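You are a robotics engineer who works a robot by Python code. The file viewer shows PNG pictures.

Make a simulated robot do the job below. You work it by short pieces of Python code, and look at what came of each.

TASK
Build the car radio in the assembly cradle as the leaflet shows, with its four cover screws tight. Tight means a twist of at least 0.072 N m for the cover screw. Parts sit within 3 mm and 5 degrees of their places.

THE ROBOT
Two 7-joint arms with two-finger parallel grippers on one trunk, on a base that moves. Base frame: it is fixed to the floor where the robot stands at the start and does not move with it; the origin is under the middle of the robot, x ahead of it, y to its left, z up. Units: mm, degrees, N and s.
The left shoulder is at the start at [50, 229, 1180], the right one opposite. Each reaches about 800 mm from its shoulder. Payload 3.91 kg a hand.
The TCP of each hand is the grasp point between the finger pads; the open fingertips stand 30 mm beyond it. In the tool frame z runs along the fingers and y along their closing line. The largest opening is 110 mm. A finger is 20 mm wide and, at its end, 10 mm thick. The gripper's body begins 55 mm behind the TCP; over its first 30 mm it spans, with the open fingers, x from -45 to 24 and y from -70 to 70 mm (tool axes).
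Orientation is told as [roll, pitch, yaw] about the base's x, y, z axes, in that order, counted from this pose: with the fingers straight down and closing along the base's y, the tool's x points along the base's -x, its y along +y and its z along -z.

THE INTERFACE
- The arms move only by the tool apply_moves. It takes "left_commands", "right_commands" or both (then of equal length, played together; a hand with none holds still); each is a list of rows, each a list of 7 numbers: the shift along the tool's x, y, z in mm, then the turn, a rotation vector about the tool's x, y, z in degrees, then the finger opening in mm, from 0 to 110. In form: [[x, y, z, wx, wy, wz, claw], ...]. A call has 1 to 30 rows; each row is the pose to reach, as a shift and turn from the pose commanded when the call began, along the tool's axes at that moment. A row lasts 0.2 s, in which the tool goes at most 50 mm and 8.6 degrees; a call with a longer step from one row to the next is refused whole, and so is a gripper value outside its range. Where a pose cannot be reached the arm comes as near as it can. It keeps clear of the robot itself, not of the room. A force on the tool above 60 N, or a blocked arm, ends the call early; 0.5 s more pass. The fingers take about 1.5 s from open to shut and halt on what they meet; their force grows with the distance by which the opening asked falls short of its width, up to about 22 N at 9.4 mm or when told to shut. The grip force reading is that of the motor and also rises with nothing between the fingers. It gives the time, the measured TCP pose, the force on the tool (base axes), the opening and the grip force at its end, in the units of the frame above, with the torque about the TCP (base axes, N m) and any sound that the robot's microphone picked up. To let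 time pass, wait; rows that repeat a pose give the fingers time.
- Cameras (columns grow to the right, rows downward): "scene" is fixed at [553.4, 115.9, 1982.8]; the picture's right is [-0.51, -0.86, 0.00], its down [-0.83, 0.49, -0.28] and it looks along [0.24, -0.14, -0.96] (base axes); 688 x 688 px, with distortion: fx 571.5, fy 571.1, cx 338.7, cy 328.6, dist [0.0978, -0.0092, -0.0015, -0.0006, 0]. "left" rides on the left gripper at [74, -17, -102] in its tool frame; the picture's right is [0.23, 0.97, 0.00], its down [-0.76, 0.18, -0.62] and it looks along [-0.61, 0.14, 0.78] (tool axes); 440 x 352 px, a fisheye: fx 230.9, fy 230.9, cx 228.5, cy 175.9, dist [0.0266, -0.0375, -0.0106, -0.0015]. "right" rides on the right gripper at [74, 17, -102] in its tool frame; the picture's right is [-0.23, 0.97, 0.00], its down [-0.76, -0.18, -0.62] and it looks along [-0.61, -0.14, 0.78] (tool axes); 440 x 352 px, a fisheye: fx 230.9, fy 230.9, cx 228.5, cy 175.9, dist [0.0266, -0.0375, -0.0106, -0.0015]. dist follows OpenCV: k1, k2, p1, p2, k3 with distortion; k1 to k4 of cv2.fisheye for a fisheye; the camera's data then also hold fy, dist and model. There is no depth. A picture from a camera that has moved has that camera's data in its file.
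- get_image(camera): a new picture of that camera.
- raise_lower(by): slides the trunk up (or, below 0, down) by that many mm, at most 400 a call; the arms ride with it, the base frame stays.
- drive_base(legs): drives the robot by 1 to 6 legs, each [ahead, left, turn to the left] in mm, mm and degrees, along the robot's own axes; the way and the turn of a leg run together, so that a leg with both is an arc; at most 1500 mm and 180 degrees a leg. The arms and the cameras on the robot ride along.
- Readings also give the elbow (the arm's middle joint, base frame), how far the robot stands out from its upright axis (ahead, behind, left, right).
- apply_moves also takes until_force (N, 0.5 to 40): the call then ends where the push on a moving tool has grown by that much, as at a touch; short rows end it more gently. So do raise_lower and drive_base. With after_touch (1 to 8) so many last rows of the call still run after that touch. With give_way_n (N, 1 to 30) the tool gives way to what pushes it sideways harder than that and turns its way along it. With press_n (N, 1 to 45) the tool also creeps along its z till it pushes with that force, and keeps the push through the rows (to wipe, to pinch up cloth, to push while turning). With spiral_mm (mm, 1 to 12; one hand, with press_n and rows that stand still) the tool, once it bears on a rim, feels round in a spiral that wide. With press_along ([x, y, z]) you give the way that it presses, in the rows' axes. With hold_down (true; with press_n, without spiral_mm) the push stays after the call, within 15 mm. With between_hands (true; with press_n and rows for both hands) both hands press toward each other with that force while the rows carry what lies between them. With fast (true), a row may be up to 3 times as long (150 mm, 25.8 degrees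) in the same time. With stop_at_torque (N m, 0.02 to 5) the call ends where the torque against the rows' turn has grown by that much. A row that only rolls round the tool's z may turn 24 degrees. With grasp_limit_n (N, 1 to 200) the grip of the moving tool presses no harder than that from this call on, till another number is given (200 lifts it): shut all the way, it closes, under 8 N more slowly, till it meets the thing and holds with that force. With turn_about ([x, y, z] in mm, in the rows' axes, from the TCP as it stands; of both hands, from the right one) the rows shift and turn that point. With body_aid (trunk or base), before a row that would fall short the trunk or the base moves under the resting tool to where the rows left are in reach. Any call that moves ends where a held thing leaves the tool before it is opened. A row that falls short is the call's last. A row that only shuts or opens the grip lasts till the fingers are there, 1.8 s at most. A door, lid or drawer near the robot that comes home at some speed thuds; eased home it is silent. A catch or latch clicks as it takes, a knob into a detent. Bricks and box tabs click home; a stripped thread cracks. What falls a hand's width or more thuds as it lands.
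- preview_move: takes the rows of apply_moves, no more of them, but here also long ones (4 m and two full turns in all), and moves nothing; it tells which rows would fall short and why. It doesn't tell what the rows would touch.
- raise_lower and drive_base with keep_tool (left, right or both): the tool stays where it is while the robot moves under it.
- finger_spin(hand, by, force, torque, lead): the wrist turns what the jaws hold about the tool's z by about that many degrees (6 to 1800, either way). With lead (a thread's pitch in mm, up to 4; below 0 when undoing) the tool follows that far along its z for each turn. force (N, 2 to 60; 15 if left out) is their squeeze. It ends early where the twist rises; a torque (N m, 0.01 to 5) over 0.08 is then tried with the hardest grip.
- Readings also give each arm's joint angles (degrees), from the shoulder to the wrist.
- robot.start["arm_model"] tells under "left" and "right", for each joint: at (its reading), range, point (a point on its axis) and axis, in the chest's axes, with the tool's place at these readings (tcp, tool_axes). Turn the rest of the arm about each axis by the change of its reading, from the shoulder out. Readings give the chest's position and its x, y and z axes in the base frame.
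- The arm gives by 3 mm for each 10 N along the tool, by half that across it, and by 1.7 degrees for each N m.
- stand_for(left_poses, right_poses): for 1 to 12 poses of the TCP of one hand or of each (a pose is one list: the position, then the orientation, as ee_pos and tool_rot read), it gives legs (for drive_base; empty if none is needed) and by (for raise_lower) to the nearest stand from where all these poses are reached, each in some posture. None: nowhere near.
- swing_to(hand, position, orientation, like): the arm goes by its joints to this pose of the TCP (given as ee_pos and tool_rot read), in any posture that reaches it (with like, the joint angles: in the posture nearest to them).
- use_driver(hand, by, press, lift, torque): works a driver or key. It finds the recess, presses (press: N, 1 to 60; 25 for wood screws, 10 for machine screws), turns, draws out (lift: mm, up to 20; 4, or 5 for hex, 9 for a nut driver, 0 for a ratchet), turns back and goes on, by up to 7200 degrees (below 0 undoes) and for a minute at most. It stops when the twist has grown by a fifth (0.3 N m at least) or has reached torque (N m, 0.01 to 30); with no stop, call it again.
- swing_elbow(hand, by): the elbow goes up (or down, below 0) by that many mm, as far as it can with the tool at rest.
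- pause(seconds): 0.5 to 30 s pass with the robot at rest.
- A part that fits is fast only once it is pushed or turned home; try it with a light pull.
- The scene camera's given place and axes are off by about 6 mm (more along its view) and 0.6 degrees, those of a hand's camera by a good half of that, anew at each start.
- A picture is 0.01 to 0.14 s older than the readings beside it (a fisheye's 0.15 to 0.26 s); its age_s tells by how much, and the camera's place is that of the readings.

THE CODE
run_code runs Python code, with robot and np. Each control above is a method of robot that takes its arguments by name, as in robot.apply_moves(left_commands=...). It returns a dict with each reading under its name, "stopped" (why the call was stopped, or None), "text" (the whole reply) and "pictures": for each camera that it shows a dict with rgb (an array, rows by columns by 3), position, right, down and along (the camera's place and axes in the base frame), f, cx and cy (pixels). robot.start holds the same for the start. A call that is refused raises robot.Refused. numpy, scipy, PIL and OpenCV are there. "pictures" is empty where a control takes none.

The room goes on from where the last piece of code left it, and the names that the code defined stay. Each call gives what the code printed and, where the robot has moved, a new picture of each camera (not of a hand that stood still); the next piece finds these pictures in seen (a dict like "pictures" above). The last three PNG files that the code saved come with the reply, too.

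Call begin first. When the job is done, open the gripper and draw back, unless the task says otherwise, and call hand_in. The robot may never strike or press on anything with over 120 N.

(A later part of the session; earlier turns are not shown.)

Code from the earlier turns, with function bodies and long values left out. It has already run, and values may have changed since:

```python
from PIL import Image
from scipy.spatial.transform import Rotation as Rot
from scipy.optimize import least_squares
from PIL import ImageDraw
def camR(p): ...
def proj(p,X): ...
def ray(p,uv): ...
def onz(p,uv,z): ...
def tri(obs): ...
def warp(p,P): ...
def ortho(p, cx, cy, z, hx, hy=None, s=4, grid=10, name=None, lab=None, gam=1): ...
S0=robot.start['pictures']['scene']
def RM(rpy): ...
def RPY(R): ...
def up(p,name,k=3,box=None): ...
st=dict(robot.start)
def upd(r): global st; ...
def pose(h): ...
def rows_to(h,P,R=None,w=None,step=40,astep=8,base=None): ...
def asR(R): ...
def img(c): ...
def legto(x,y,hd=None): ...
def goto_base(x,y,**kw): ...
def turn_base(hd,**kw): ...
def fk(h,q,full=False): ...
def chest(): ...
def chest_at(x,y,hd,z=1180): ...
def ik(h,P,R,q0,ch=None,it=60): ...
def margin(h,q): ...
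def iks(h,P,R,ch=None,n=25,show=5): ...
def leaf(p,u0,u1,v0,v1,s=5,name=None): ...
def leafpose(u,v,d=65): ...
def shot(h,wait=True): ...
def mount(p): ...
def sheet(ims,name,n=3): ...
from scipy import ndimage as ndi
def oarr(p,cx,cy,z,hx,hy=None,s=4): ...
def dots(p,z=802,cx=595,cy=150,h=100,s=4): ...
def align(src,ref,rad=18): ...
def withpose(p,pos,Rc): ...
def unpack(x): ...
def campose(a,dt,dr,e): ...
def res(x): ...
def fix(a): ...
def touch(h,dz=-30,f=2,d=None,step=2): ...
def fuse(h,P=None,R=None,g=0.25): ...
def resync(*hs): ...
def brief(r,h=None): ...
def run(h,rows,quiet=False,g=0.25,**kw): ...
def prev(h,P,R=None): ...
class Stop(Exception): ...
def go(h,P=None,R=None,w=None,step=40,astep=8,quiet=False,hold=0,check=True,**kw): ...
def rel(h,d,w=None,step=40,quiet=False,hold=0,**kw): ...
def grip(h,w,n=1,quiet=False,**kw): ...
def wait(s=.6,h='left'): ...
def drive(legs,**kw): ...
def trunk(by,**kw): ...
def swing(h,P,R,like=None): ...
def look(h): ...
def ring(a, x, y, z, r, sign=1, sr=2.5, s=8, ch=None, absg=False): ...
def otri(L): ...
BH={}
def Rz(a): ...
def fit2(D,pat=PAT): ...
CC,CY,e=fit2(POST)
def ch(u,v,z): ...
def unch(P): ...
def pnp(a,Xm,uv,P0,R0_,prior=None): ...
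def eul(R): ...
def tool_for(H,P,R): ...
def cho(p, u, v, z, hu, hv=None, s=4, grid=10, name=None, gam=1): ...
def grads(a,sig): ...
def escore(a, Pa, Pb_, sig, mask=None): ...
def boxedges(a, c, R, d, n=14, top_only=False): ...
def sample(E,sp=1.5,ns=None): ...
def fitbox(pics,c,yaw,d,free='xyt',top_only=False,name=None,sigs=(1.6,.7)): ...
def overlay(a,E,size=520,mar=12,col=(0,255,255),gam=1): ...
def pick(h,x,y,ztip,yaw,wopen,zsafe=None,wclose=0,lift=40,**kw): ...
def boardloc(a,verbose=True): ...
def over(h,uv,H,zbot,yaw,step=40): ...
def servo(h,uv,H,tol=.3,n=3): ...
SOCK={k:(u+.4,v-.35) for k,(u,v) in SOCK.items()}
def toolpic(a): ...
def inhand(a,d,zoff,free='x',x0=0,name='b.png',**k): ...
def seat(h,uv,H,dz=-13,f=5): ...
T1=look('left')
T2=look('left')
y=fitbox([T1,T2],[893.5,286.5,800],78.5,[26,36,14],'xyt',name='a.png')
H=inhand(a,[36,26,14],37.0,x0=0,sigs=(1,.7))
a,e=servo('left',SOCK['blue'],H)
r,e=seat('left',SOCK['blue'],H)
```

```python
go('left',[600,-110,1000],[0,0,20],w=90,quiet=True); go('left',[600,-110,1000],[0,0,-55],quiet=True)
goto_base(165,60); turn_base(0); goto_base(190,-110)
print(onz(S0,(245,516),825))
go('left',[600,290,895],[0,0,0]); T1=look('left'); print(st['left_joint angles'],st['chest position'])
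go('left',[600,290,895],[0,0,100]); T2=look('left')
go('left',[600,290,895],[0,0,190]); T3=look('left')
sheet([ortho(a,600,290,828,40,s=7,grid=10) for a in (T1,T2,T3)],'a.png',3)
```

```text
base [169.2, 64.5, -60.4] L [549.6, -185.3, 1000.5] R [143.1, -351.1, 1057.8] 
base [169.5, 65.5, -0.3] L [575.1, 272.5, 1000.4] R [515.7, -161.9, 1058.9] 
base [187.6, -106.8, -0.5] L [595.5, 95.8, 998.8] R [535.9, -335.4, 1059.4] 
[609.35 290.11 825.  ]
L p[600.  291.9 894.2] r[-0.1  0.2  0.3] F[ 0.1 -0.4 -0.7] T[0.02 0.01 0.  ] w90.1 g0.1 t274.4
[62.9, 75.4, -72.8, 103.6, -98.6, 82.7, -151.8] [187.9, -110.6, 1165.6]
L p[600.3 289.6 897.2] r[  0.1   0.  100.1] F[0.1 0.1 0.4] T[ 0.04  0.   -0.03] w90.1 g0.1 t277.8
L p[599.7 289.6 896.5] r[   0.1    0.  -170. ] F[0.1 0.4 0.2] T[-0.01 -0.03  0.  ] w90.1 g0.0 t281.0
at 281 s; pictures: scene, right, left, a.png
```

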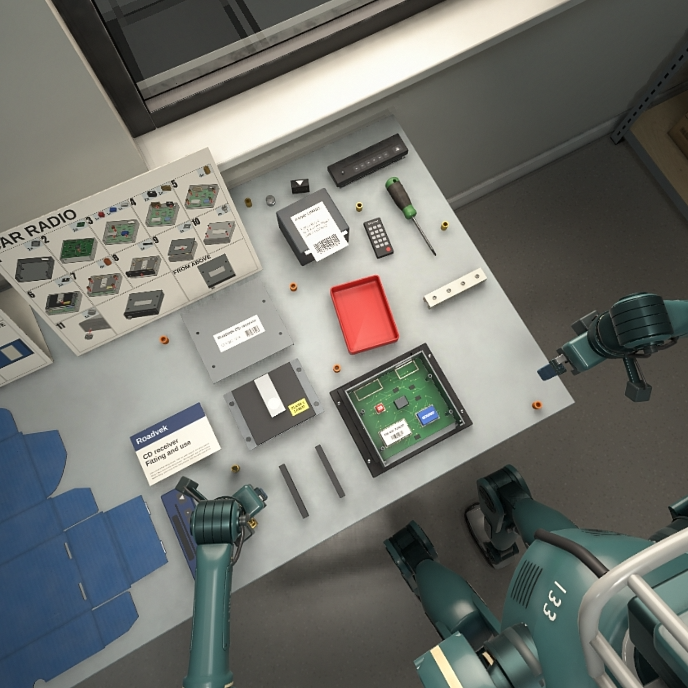

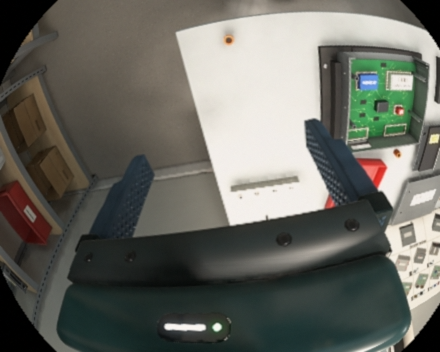

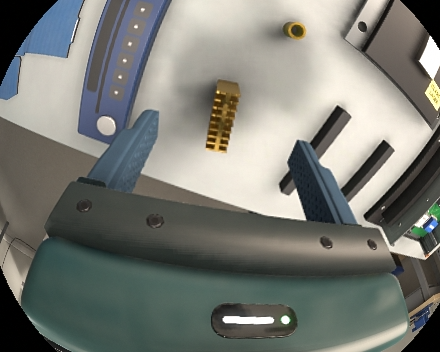

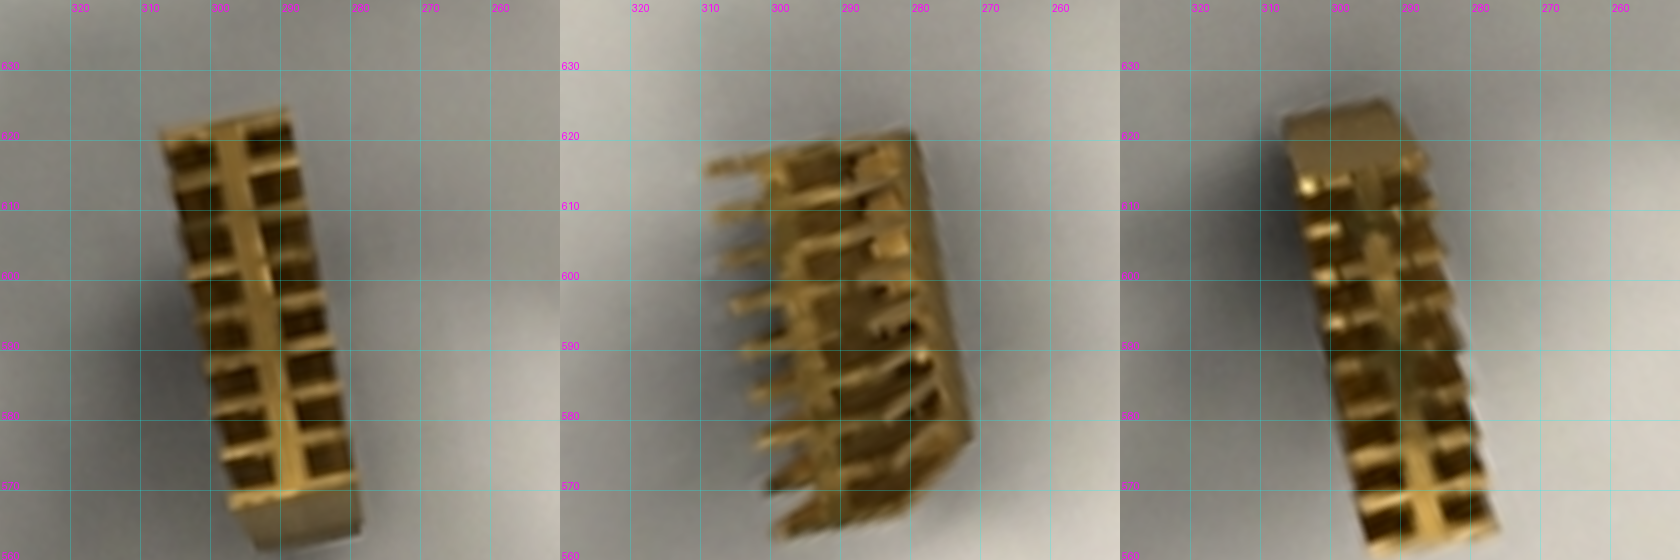

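```python
y=fitbox([T1,T2,T3],[593,292,800],101,[18,52,35],'xyth',name='a.png')
```

```text
box [592.99 292.11 800.   100.8   18.    52.    34.4 ]
at 281 s; pictures: a.png
```

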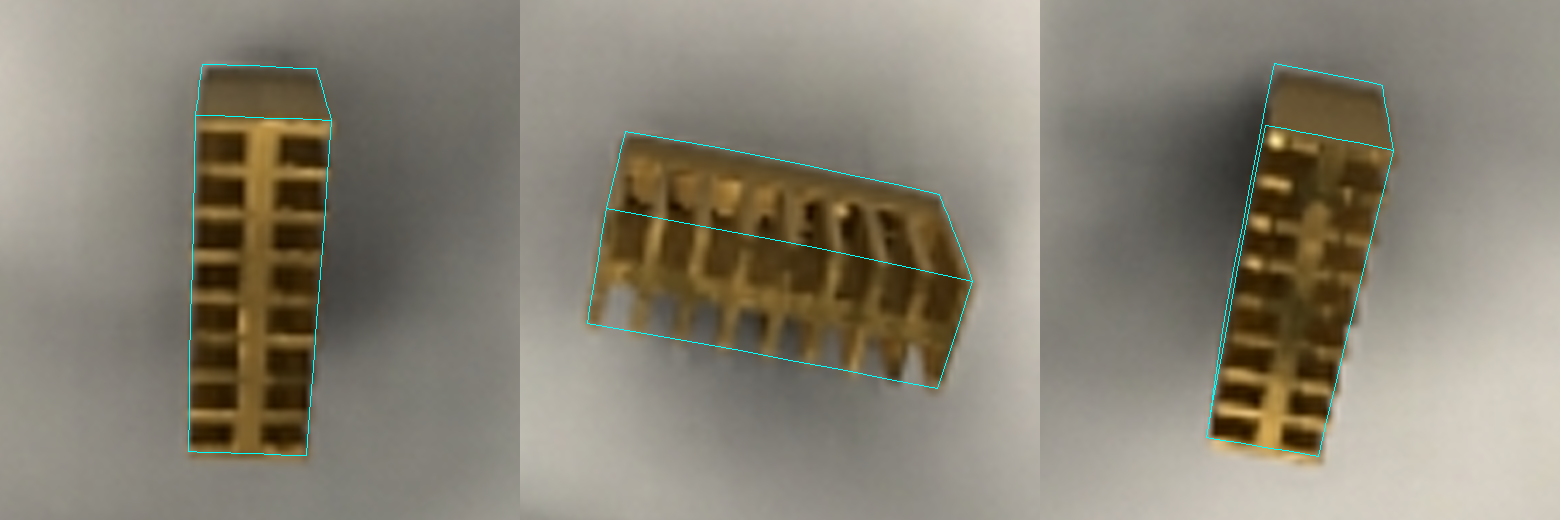

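```python
a0,a=pick('left',y[0],y[1],821,y[3],68)
H=inhand(a,[18,52,34.5],51.0,x0=0,sigs=(1,.7)); print(H)
rel('left',[0,0,55],quiet=True); go('left',[640,120,945],[0,0,40],quiet=True)
over('left',SOCK['sink'],H,880,CY); over('left',SOCK['sink'],H,866,CY,step=10)
a,e=servo('left',SOCK['sink'],H,n=2); up(a,'c.png',5,(100,20,360,210))
```

```text
L p[593.4 293.3 851.5] r[ -0.1   0.  100.6] F[0.  0.1 0.2] T[ 0.03  0.05 -0.04] w68.0 g0.0 t287.2
L p[594.  292.4 852.4] r[ -0.1   0.1 100.6] F[-1.6  0.1  0.2] T[ 0.   -0.01 -0.02] w51.0 g22.0 t288.4
L p[594.1 291.8 892.7] r[ -0.1   0.1 100.6] F[-0.1 -0.4 -1.1] T[ 0.02  0.01 -0.01] w51.0 g22.3 t290.5
box [ -1.13   0.   -51.     0.    18.    52.    34.5 ]
[np.float64(1.1320312499999998), np.float64(0.0), np.float64(51.0)]
board n 34 off [-1.1   0.71  0.16] rot [ 0.01 -0.01  0.2 ] rms 0.13
err [ -2.65  -0.24 -44.68]
board n 34 off [-0.9  -0.04 -0.08] rot [ 0.01 -0.03  0.22] rms 0.17
err [ -0.41  -0.53 -44.57]
at 298 s; pictures: scene, left, b.png, c.png
```

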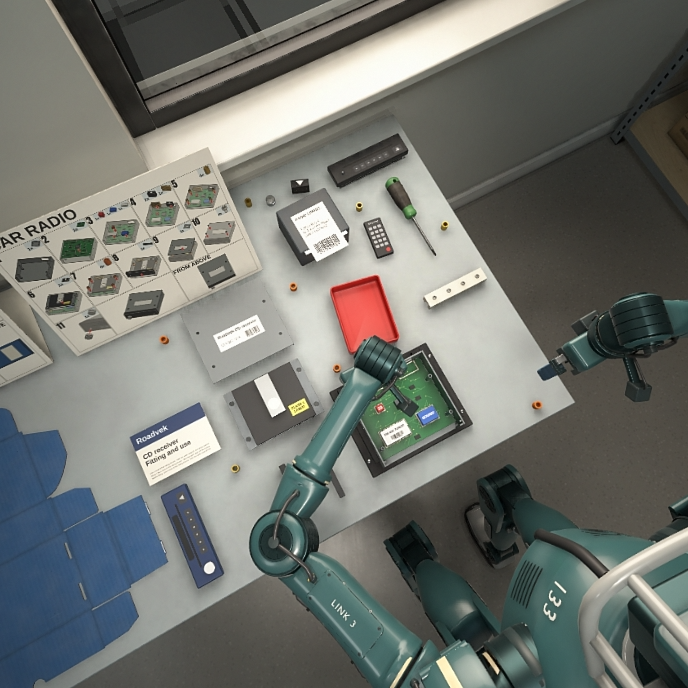

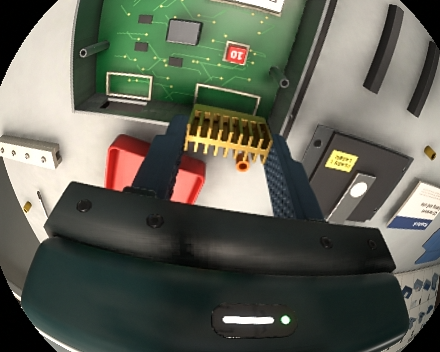

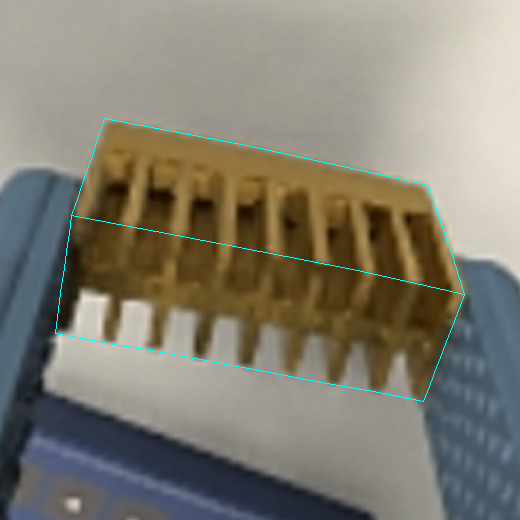

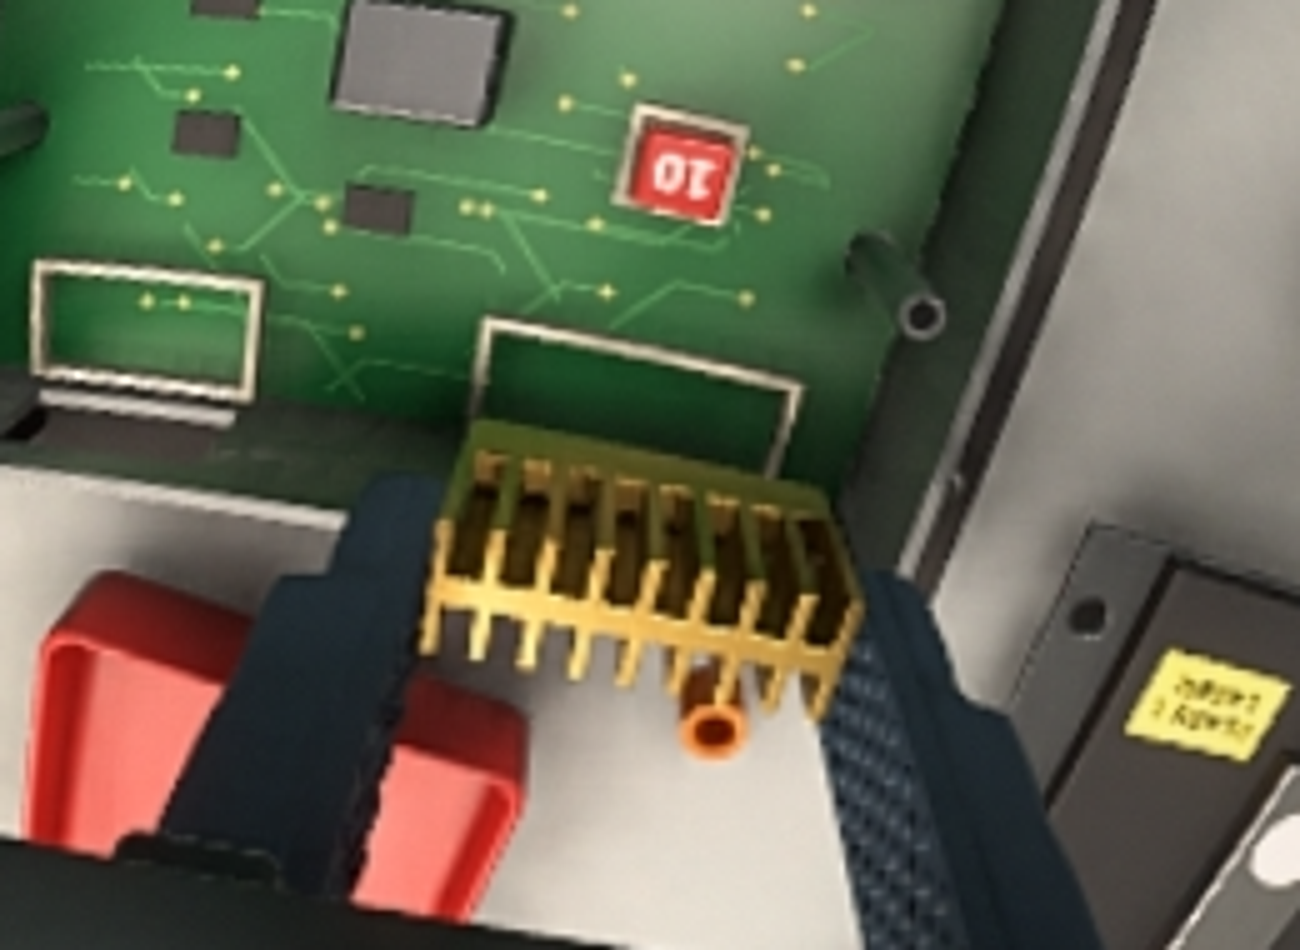

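```python
H=inhand(a,[18,52,34.5],51.7,x0=0,sigs=(1,.7)); print(H)
r=rel('left',[-.6,-.4,-35],step=3,until_force=4)
if not r['stopped']:
    a,e=servo('left',SOCK['sink'],H,tol=.4,n=3)
    r,e=seat('left',SOCK['sink'],H)
```

```text
box [ -0.97   0.   -51.7    0.    18.    52.    34.5 ]
[np.float64(0.9698828125000001), np.float64(0.0), np.float64(51.7)]
L p[684.8 -37.2 881.9] r[ 0.3  0.1 -2.6] F[-0.6  0.4 -0.7] T[-0.01  0.01  0.03] w51.0 g22.3 t300.7
board n 35 off [-1.6   1.09  0.41] rot [-0.01 -0.03  0.26] rms 0.18
err [ 0.26  0.1  -9.23]
L p[683.8 -37.5 872.9] r[ 0.1  0.  -2.6] F[0.3 0.2 0.8] T[-0.08  0.    0.03] w51.0 g21.8 t304.3 | heard: snap / stopped in row 13 (left hand): the force on the tool changed by as much as was asked
L p[683.8 -37.5 872.9] r[ 0.1  0.  -2.6] F[-1.1  1.   0.2] T[-0.11  0.03  0.02] w51.0 g21.8 t304.9
board n 35 off [-1.84  0.05  0.16] rot [0.01 0.03 0.22] rms 0.14
left to go [0.04 0.37 0.07] True
at 305 s; pictures: scene, left, b.png, a.png
```

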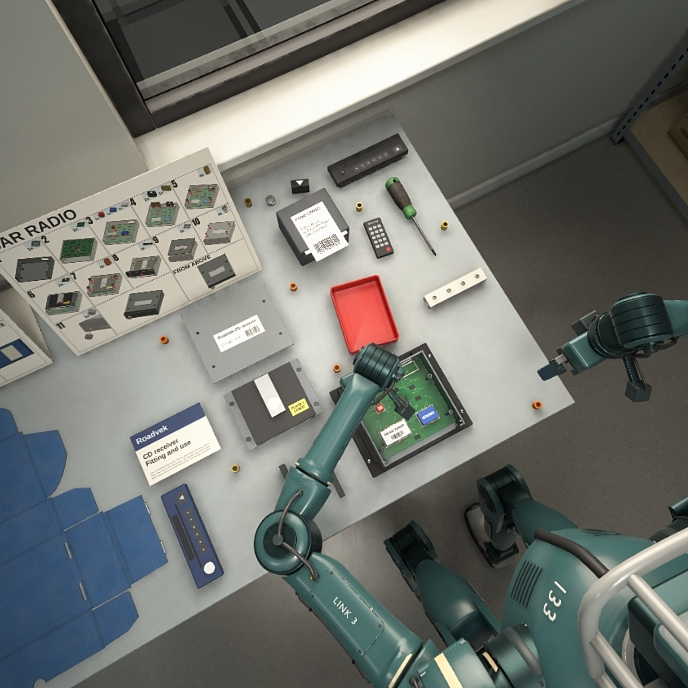

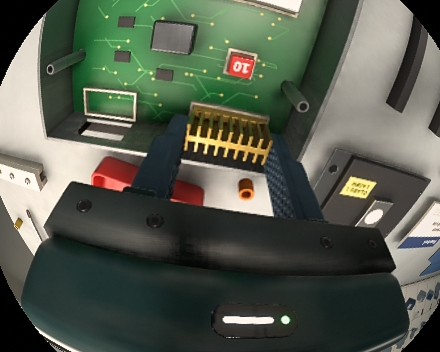

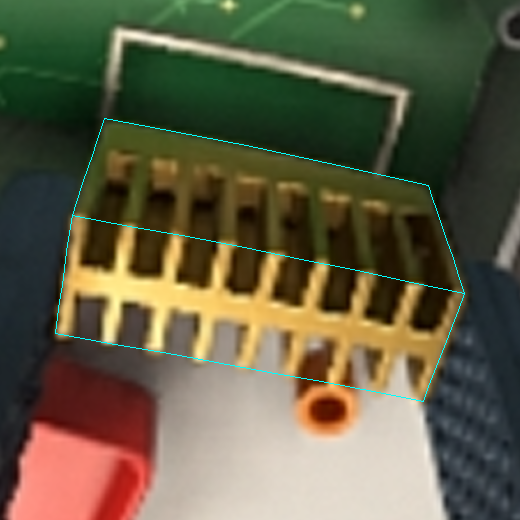

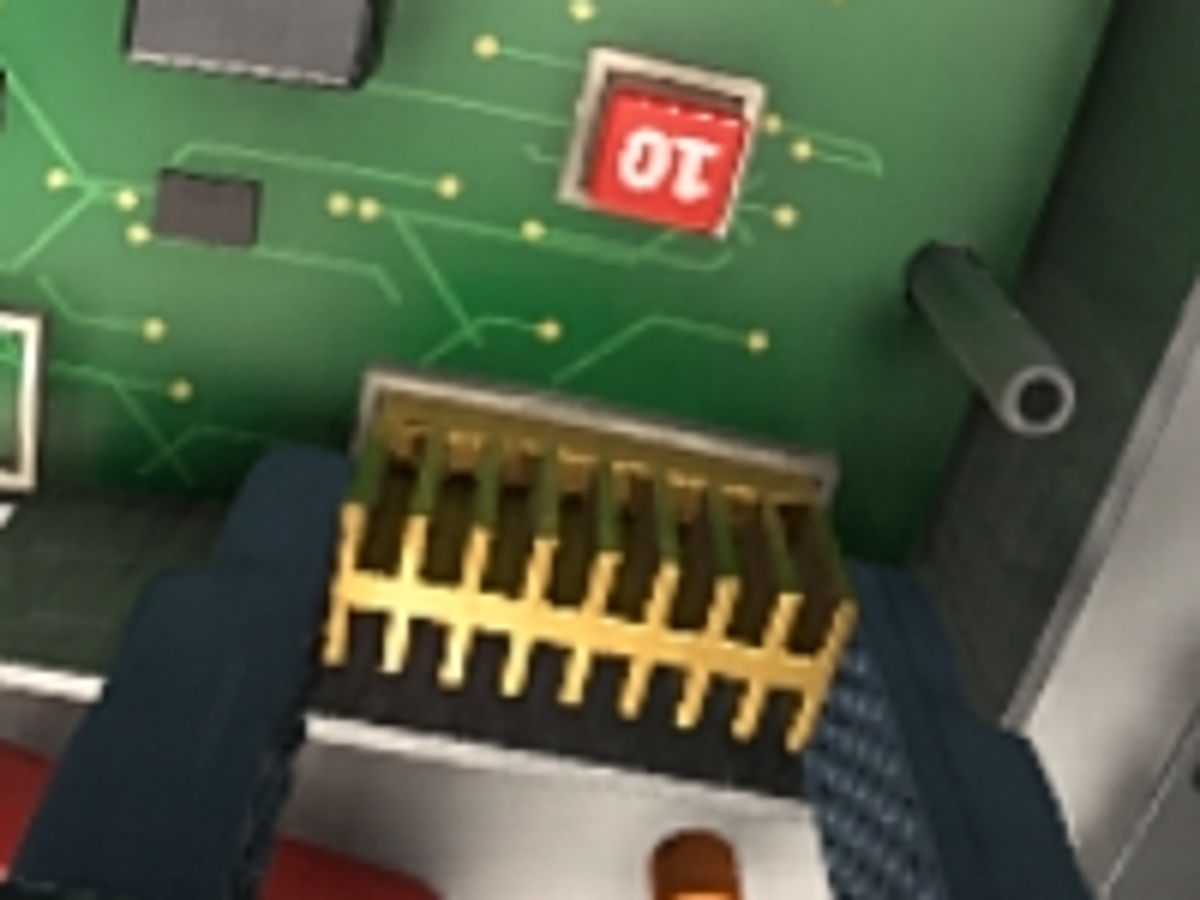

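```python
rel('left',[0,0,-3],step=1,until_force=7); grip('left',57); rel('left',[0,0,50],step=15,quiet=True)
go('left',[590,60,1050],[0,0,0],w=80,quiet=True)
bx,by,_=st['robot x, y, heading']
print(prev('right',[bx+270,by-215,1010],[0,0,0]))
go('right',[bx+270,by-215,1010],[0,0,0]); print(st['right_joint angles'],st['right_elbow'],st['stands out'])
goto_base(175,-690); goto_base(560,-690)
```

```text
L p[683.8 -37.4 872.9] r[ 0.1  0.  -2.6] F[ 2.2 -1.1  7.1] T[-0.04  0.07  0.  ] w51.0 g22.2 t306.3
L p[683.7 -37.4 872.7] r[ 0.1  0.  -2.6] F[ 0.  -0.8 -0.9] T[-0.01 -0.02  0.  ] w57.0 g0.1 t307.3
every row is in reach
R p[ 460.7 -322.6 1007.9] r[ 0.1  0.1 -0.3] F[ 0.4  0.7 -0.9] T[ 0.01 -0.01 -0.01] w109.8 g0.0 t311.3
[76.3, 62.8, -65.3, 143.9, -83.6, 102.3, -99.6] [394.2, -606.4, 1131.3] [447.0, 295.0, 503.0, 560.0]
base [178.7, -699.6, -0.3] L [580.3, -528.2, 1048.5] R [449.9, -911.1, 1008.3] 
base [557.6, -689.4, -0.0] L [959.2, -516.6, 1048.6] R [832.4, -899.0, 1008.3]
at 319 s; pictures: scene, right, left
```

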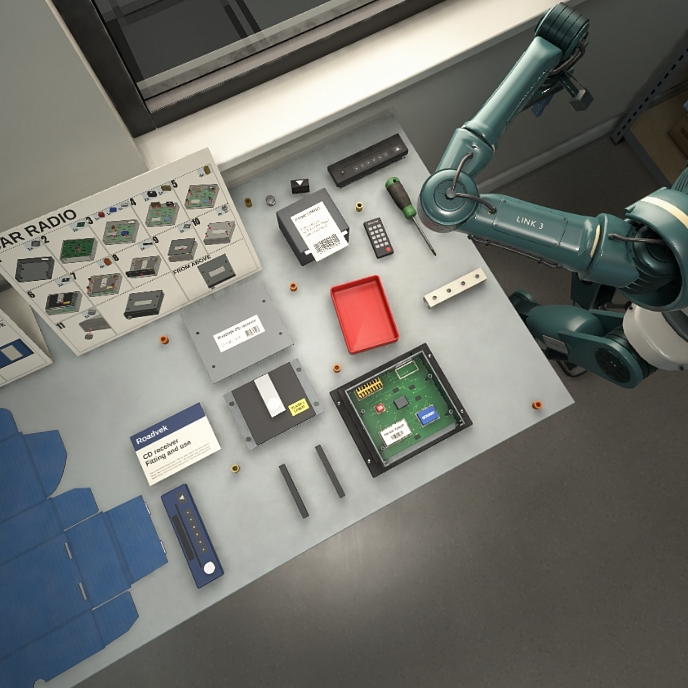

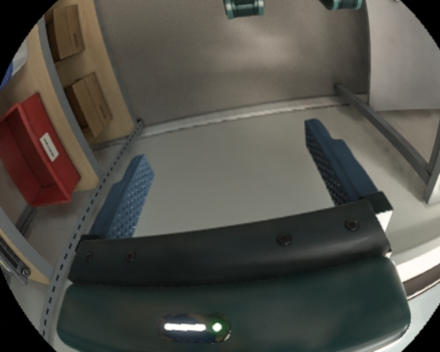

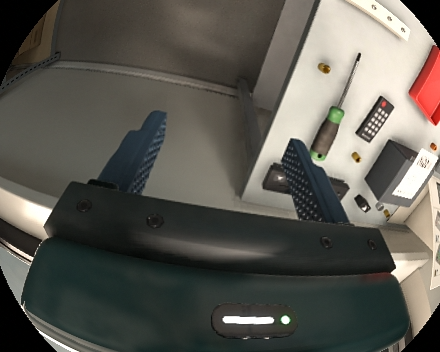

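```python
go('left',[1000,-350,1000],[0,-15,20],w=110); F1=look('left'); up(F1,'a.png',3.5,(0,0,440,220))
print(st['left_joint angles'],st['left_elbow'])
go('left',[1060,-260,1020],[0,-15,75]); F2=look('left'); up(F2,'b.png',3.5,(0,0,440,220))
print(st['left_joint angles'],st['left_elbow'])
```

```text
L p[1003.5 -350.2 1000.8] r[  0.1 -15.   19.9] F[ 0.6 -0.2  0.4] T[ 0.01  0.   -0.01] w110.1 g0.0 t321.5
[82.1, 70.8, -76.5, 115.3, -103.1, 90.0, -116.5] [726.5, -172.4, 1152.2]
L p[1061.7 -261.7 1018.6] r[  0.3 -14.9  75. ] F[-0.6  0.3 -1.4] T[ 0.   -0.02  0.03] w110.1 g0.2 t323.9
[86.1, 61.7, -77.2, 88.0, -107.1, 101.9, -81.8] [773.5, -196.3, 1153.7]
at 324 s; pictures: scene, left, a.png, b.png
```

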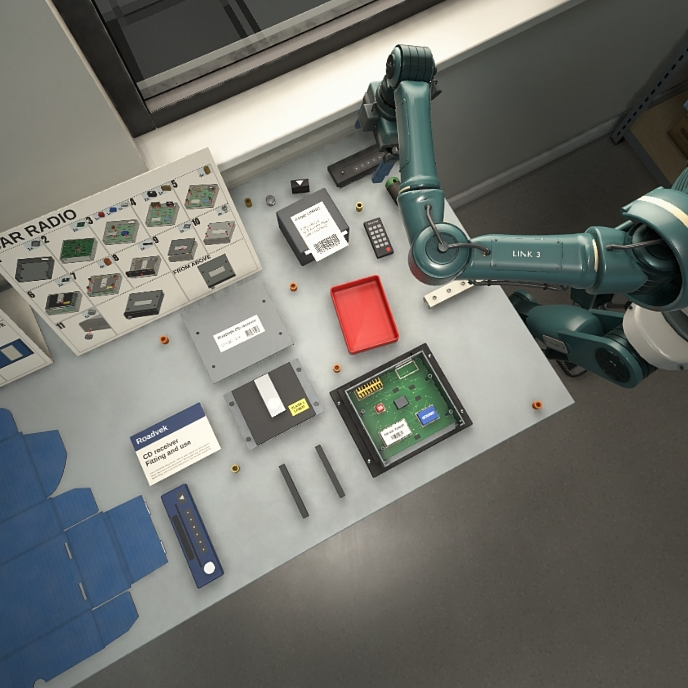

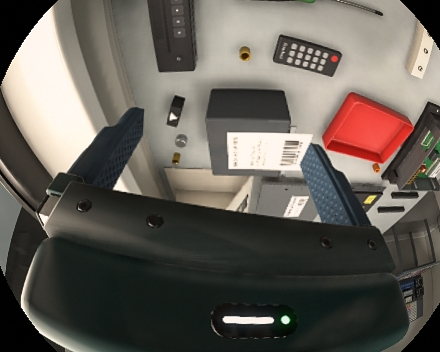

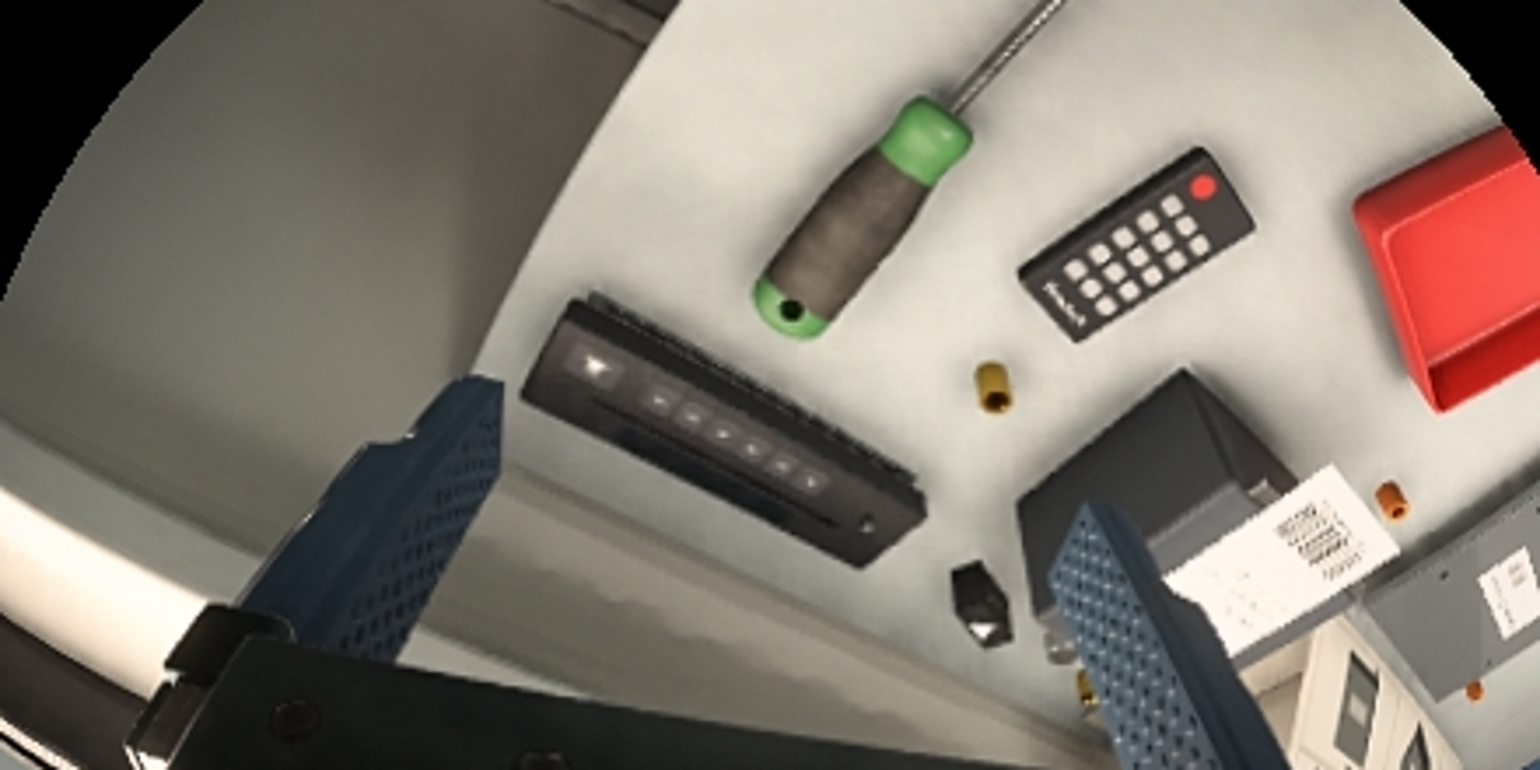

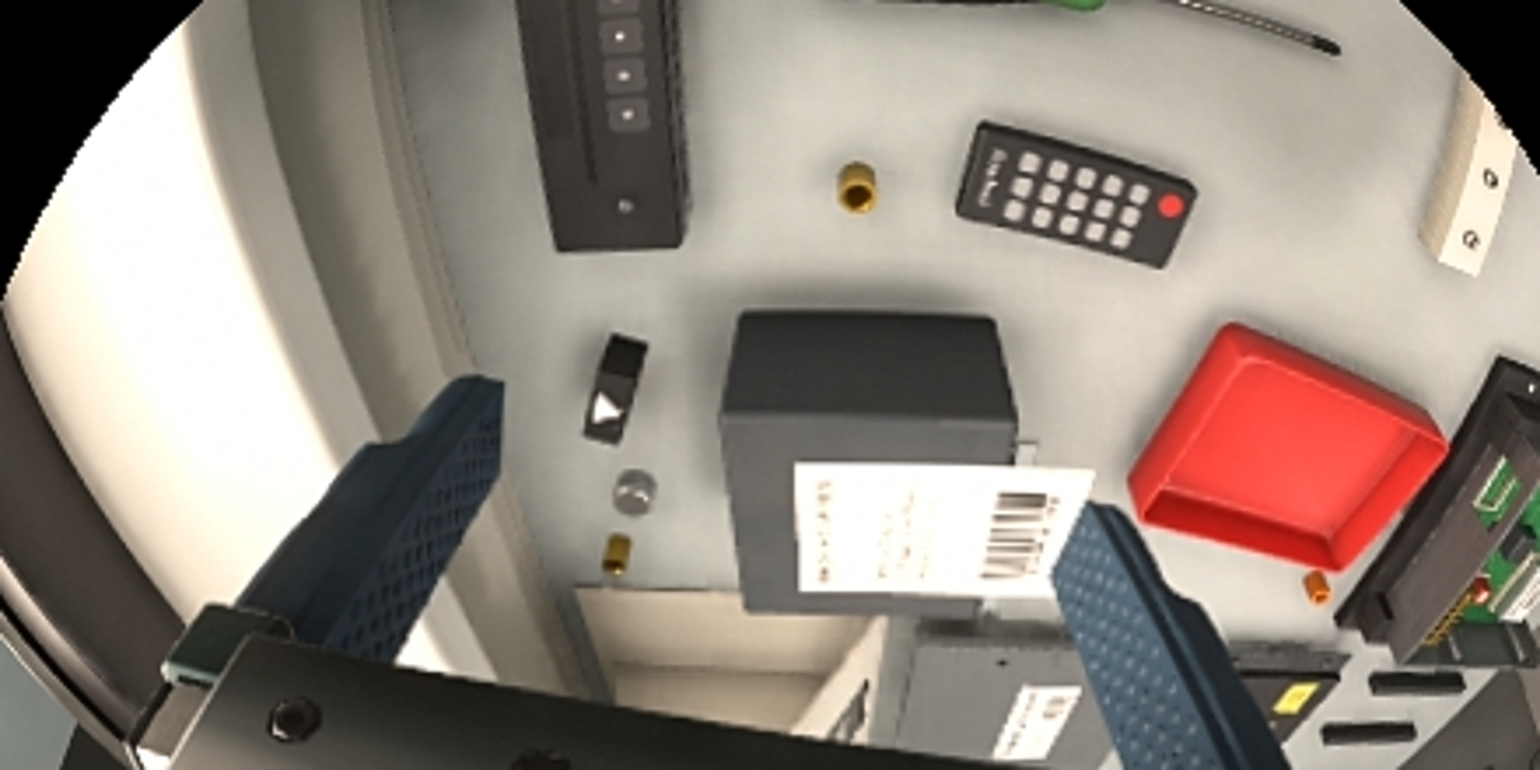

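```python
Xk=np.array([[664.9,-318.9,814],[800.7,-218.4,814],[893.4,286.3,814],*[BH[k] for k in('BL','BR','FL','FR')]])
Uk=np.array([(486.6,330.6),(412.1,300.9),(179.5,381),(269.5,484.75),(338.5,447.5),(287.25,523.75),(357.75,485)])
def sc(x): return withpose(S0,S0['position']+x[:3],camR(S0)@Rot.from_rotvec(x[3:],degrees=True).as_matrix())
s=least_squares(lambda x:np.r_[(proj(sc(x),Xk)-Uk).ravel()/.4,x/[6,6,10,.6,.6,.6]],np.zeros(6)); SX=s.x; SC=sc(SX); print(SX,s.fun[:14]*.4)
def scene(): 
    q=dict(SC); q['rgb']=img('scene')['rgb']; return q
f2=lambda u,v:((u+.5)/3.5-.5,(v+.5)/3.5-.5)
bb=lambda u,v:(220+u/3.5-.5,100+v/3.5-.5)
print('printer top rear right',tri([(SC,bb(366,309)),(F2,f2(722,410))]))
print('printer top rear left',tri([(SC,bb(197,397)),(F2,f2(748,611))]))
print('conn tri',tri([(SC,bb(281,288)),(F2,f2(606,410)),(F1,f2(984,631))]))
print('knob',tri([(SC,bb(177,348)),(F2,f2(634,496))]))
print('brass far top',tri([(SC,bb(97,351)),(F2,f2(614,568))]))
print('brass mid top',tri([(SC,bb(488,368)),(F2,f2(857,195)),(F1,f2(997,401))]))
print('stand corner',onz(F2,f2(577,588),800))
# sill: front top edge and front lower edge, as lines along the wall
def line_xz(obs,dirv):
    ns=[];ds=[]
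    for p,uv in obs:
        n=np.cross(ray(p,uv),dirv); n/=np.linalg.norm(n); ns.append(n); ds.append(n@p['position'])
    ns.append(np.array([0,1.,0])); ds.append(-150); return np.linalg.lstsq(np.array(ns),np.array(ds),rcond=None)[0]
wd=Rz(CY)@[0,1,0]
print('sill top edge',line_xz([(SC,bb(300,113)),(F2,f2(258,290)),(F2,f2(203,60))],wd))
print('sill low edge',line_xz([(SC,bb(300,128)),(F2,f2(318,290)),(F2,f2(253,60))],wd))
print('table rear',onz(F2,[f2(440,240),f2(520,500)],800))
print('frame',line_xz([(SC,(300,84)),(F2,f2(85,500))],wd))
```

```text
[-3.62 -0.75 -2.41 -0.04 -0.56 -0.36] [ 0.25  0.25 -0.33 -0.11 -0.19  0.08  0.06 -0.04  0.29  0.12  0.06 -0.15 -0.12 -0.11]
printer top rear right (array([1099.45, -174.59,  870.62]), [array([-0., -0.]), array([ 0., -0.])])
printer top rear left (array([1099.81,  -56.26,  872.13]), [array([-0.3, -0.4]), array([ 0.5, -0.2])])
conn tri (array([1158.13, -145.42,  834.03]), [array([ 0.1, -0.5]), array([-0.1,  1. ]), array([ 0.1, -1. ])])
knob (array([1164.8,  -71.3,  810.8]), [array([0.2, 0.2]), array([-0.3,  0.1])])
brass far top (array([1183.72,  -24.79,  820.08]), [array([0. , 0.1]), array([-0.1,  0. ])])
brass mid top (array([1050.45, -234.73,  820.27]), [array([-0.1, -0.4]), array([-0. ,  0.8]), array([-0.1, -0.9])])
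stand corner [1221.66   18.3   800.  ]
sill top edge [1165.47 -150.    987.64]
sill low edge [1172.42 -150.    963.24]
table rear [[1227.04 -221.87  800.  ]
 [1235.06  -59.95  800.  ]]
frame [1263.48 -150.    990.81]
at 324 s; pictures: none, as the robot has not moved
```

```python
go('left',[1020,-330,960],[0,-45,0]); F3=look('left')
def xsec(p,ys,s=3):
    xs=np.arange(1080,1340,1/s); zs=np.arange(1080,780,-1/s); Z,X=np.meshgrid(zs,xs,indexing='ij')
    ims=[warp(p,np.stack([X+(y+150)*np.tan(np.radians(-CY)),np.full_like(X,y),Z],-1)) for y in ys]
    return np.median(ims,0)
secs=[xsec(SC,[-300,-250,-200]),xsec(F2,[-260,-230,-200]),xsec(F3,[-350,-330,-310])]
ed=[]
for s_ in secs:
    g=ndi.gaussian_gradient_magnitude(s_.mean(2),1.5); ed.append(np.clip(g/ (ndi.maximum_filter(g,25)+.6),0,1)**3*255)
ims=[Image.fromarray(np.stack(ed,-1).astype(np.uint8))]+[Image.fromarray(s_.astype(np.uint8)) for s_ in secs]
for im in ims:
    d=ImageDraw.Draw(im,'RGBA')
    for x in range(1100,1340,20): d.text(((x-1080)*3,2),str(x),fill=(255,0,255)); d.line([((x-1080)*3,0),((x-1080)*3,900)],fill=(255,255,0,50))
    for z in range(800,1080,20): d.text((2,(1080-z)*3-10),str(z),fill=(255,0,255)); d.line([(0,(1080-z)*3),(780,(1080-z)*3)],fill=(255,255,0,50))
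sheet(ims,'a.png',2)
```

```text
L p[1020.2 -330.5  960.8] r[ -0.4 -45.1  -0.2] F[-0.2  0.3  0.4] T[ 0.02 -0.03  0.02] w110.1 g0.1 t327.5
at 328 s; pictures: scene, left, a.png
```

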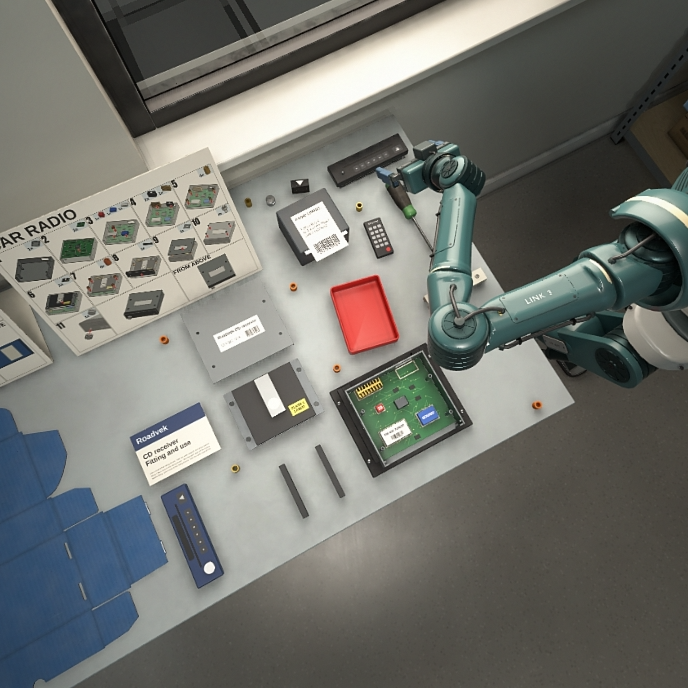

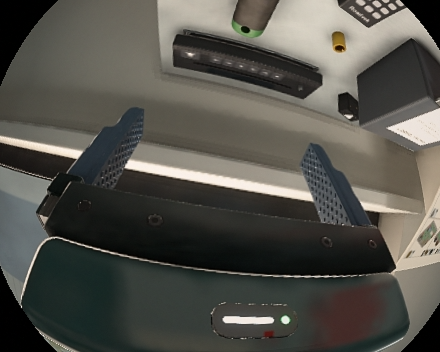

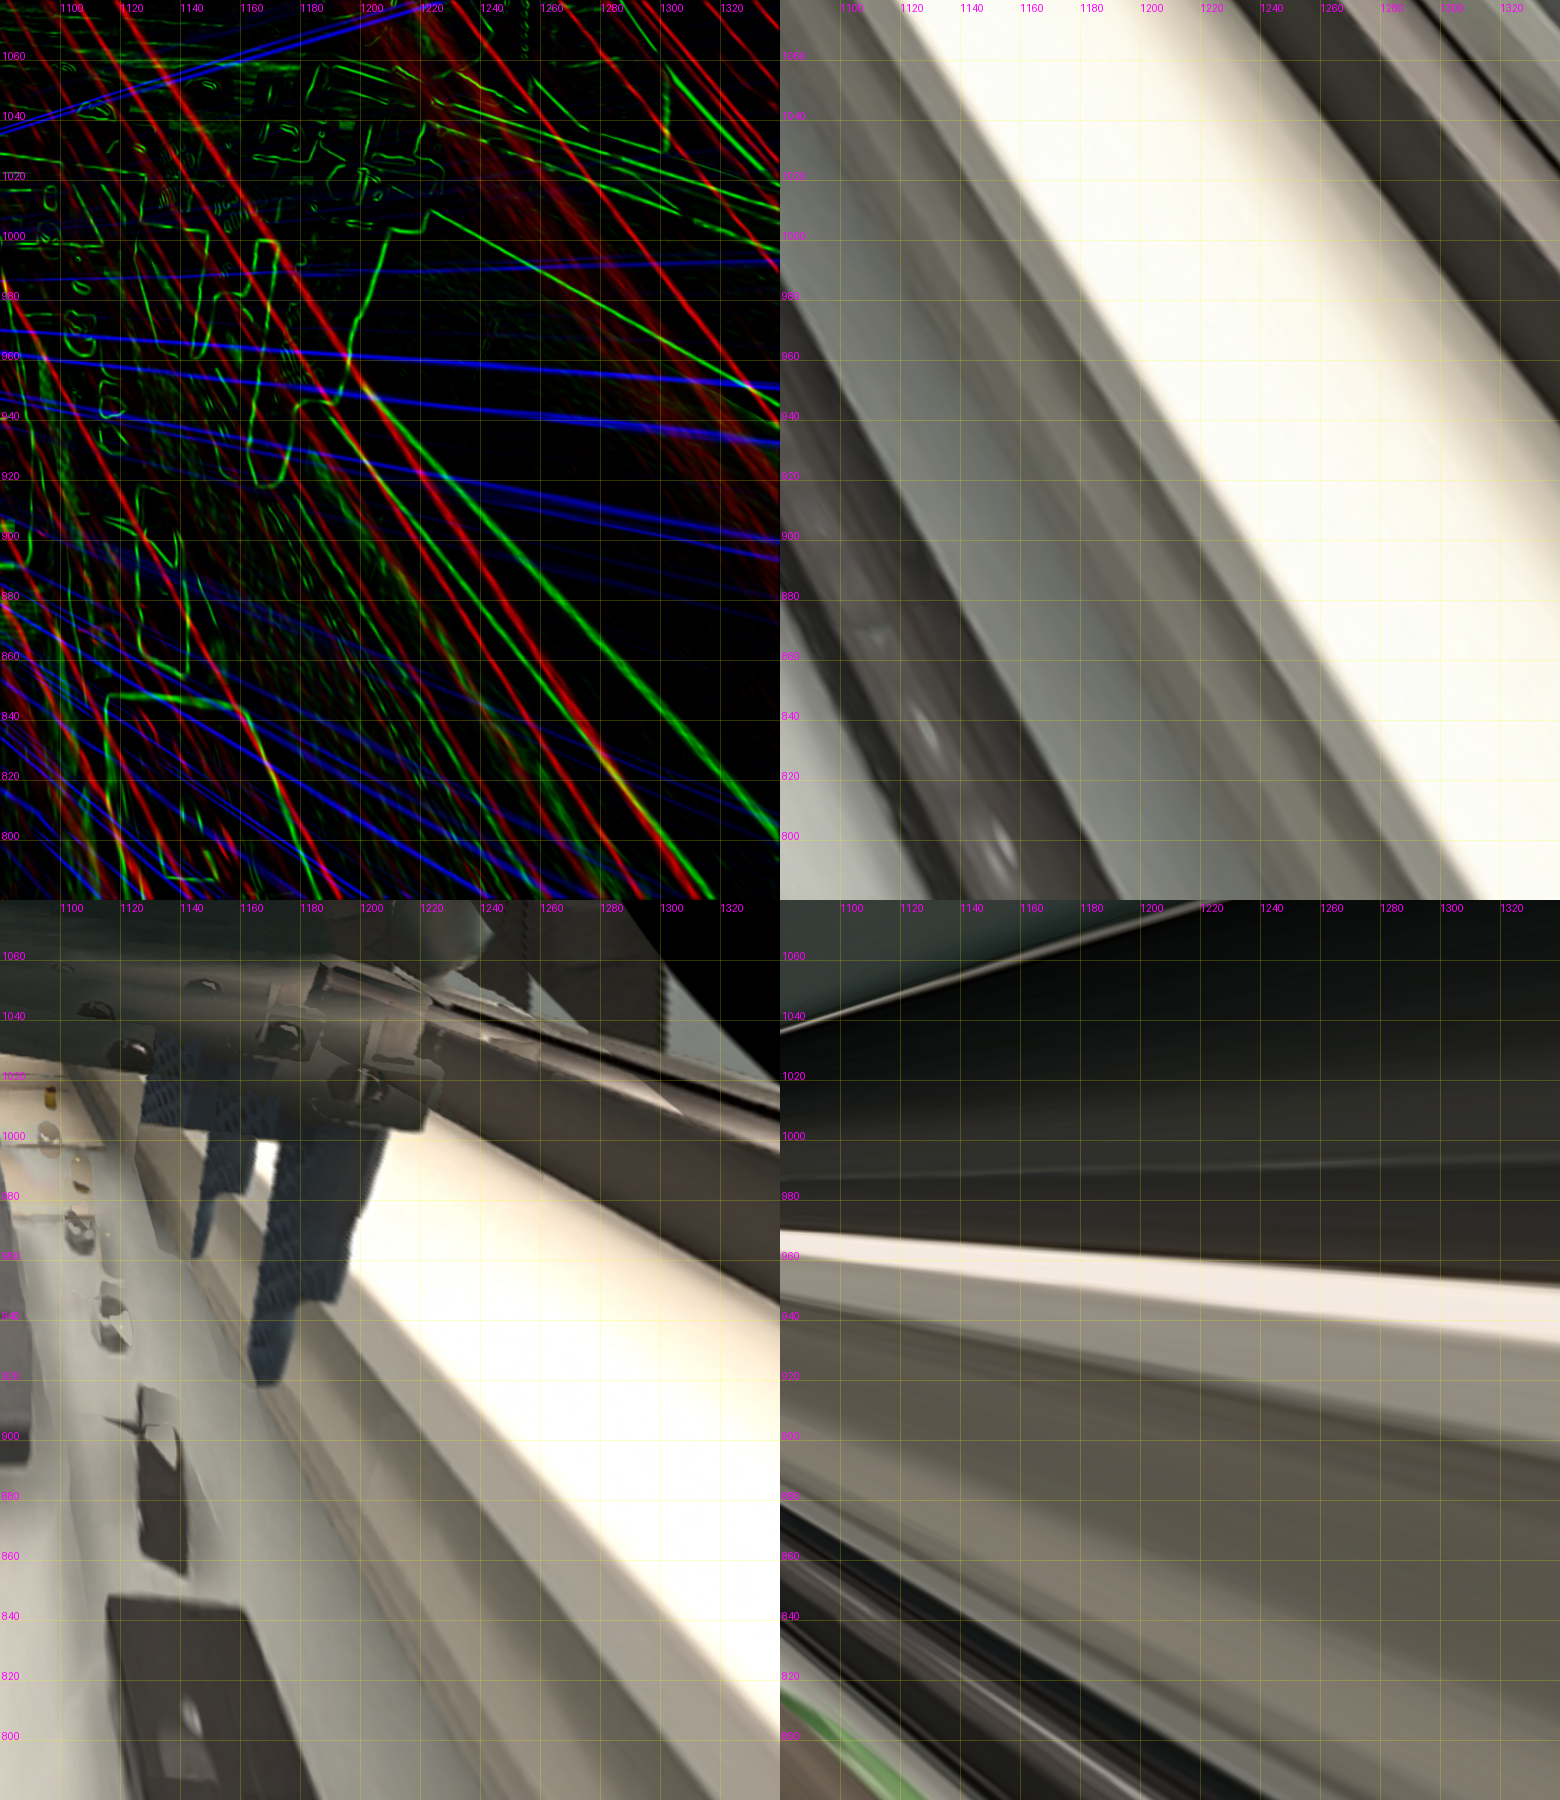

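```python
def lean(yaw,tilt,dirn=0):
    # tool with given yaw whose tip points toward heading dirn by tilt degrees
    ax=np.array([np.sin(np.radians(dirn)),-np.cos(np.radians(dirn)),0]); return Rot.from_rotvec(ax*tilt,degrees=True).as_matrix()@RM([0,0,yaw])
def tcp_at(tip,R): return np.array(tip,float)-30*R[:,2]
print(lean(0,15)[:,2])
TG={'conn':([1158,-145,820],lean(-22,15,-22)),'knob':([1165,-71,804],lean(0,15)),'brass':([1184,-66,808],lean(0,18))}
qA=[70,60,-75,70,-100,85,-160]
for bx in (700,780,860):
  for hd in (-15,0,15):
    for cz in (1130,1050):
        c=chest_at(bx,-665,hd,cz); s=''
        for nm,q0 in (('A',qA),('A+',qA[:6]+[165]),('F',[70,60,-75,70,80,-85,20])):
            s+=' | '+nm
            for k,(t,R) in TG.items():
                q,ok=ik('left',tcp_at(t,R),R,q0,c); s+=' %3.0f/%3.0f'%(margin('left',q),q[3]) if ok else '    -   '
        print(bx,hd,cz,s)
```

```text
[ 0.26  0.   -0.97]
700 -15 1130  | A    -       -       -    | A+  20/ 91   9/ 77  11/ 74 | F  42/ 91  45/ 77  47/ 74
700 -15 1050  | A    -       -       -    | A+  17/ 94   6/ 81   7/ 78 | F  37/ 94  40/ 81  42/ 78
700 0 1130  | A    -       -       -    | A+  14/ 83   2/ 70   4/ 66 | F  52/ 83  54/ 70  56/ 66
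700 0 1050  | A    -       -       -    | A+  12/ 86   1/ 74   2/ 70 | F  40/ 86  43/ 74  45/ 70
700 15 1130  | A    -       -       -    | A+  17/ 69   7/ 53   9/ 49 | F  44/ 69  47/ 53  46/ 48
700 15 1050  | A    -       -       -    | A+  15/ 72   4/ 58   6/ 54 | F  34/ 72  37/ 58  40/ 54
780 -15 1130  | A  10/103    -       -    | A+  24/103  14/ 90  15/ 88 | F  29/103  33/ 90  34/ 88
780 -15 1050  | A    -       -       -    | A+  22/106  11/ 94  11/ 92 | F  23/106  26/ 94  28/ 92
780 0 1130  | A    -       -       -    | A+  13/ 99   1/ 86   2/ 84 | F  45/ 99  54/ 86  56/ 84
780 0 1050  | A    -       -       -    | A+  12/102   1/ 90   1/ 87 | F  42/102  49/ 90  51/ 87
780 15 1130  | A    -       -       -    | A+  12/ 88   1/ 75   2/ 72 | F  47/ 88  50/ 75  52/ 72
780 15 1050  | A    -       -       -    | A+  11/ 91   1/ 79   1/ 76 | F  36/ 91  39/ 79  42/ 76
860 -15 1130  | A  14/112    -       -    | A+  18/112  21/ 99  23/ 97 | F  17/112  21/ 99  22/ 97
860 -15 1050  | A   1/115    -       -    | A+   8/115  13/103  15/101 | F   9/115  13/103  15/101
860 0 1130  | A   2/110    -       -    | A+  17/110   5/ 98   6/ 96 | F  34/110  41/ 98  42/ 96
860 0 1050  | A    -       -       -    | A+  17/113   5/102   5/100 | F  31/113  35/102  37/100
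860 15 1130  | A    -       -       -    | A+  12/103   1/ 91   1/ 88 | F  41/103  53/ 91  56/ 88
860 15 1050  | A    -       -       -    | A+  11/106    -      1/ 92 | F  38/106  44/ 94  46/ 92
at 328 s; pictures: none, as the robot has not moved
```

```python
go('left',[960,-480,1020],[0,0,0],w=60); print(st['left_joint angles'])
q=np.array(st['left_joint angles']); ql=q.copy(); ql[4]+=180; ql[5]*=-1; ql[6]+=180; print(ql)
swing('left',[960,-480,1020],[0,0,0],like=ql)
```

```text
L p[ 959.6 -478.1 1019. ] r[ 0.1  0.1 -0.1] F[-0.8  0.1 -0.6] T[-0.05 -0.02  0.01] w59.9 g0.1 t329.7
[89.6, 53.2, -79.9, 116.5, -85.8, 99.1, -116.4]
[ 89.6  53.2 -79.9 116.5  94.2 -99.1  63.6]
L p[ 960.4 -480.  1019.8] r[ 0.1 -0.1  0.2] F[-0.4  0.   0.7] T[-0.01  0.01 -0.02] w59.9 g0.0 t334.7
[90.9, 53.4, -82.7, 116.8, 94.0, -97.1, 63.9] [808.2, -220.7, 1173.9]
at 335 s; pictures: scene, left
```

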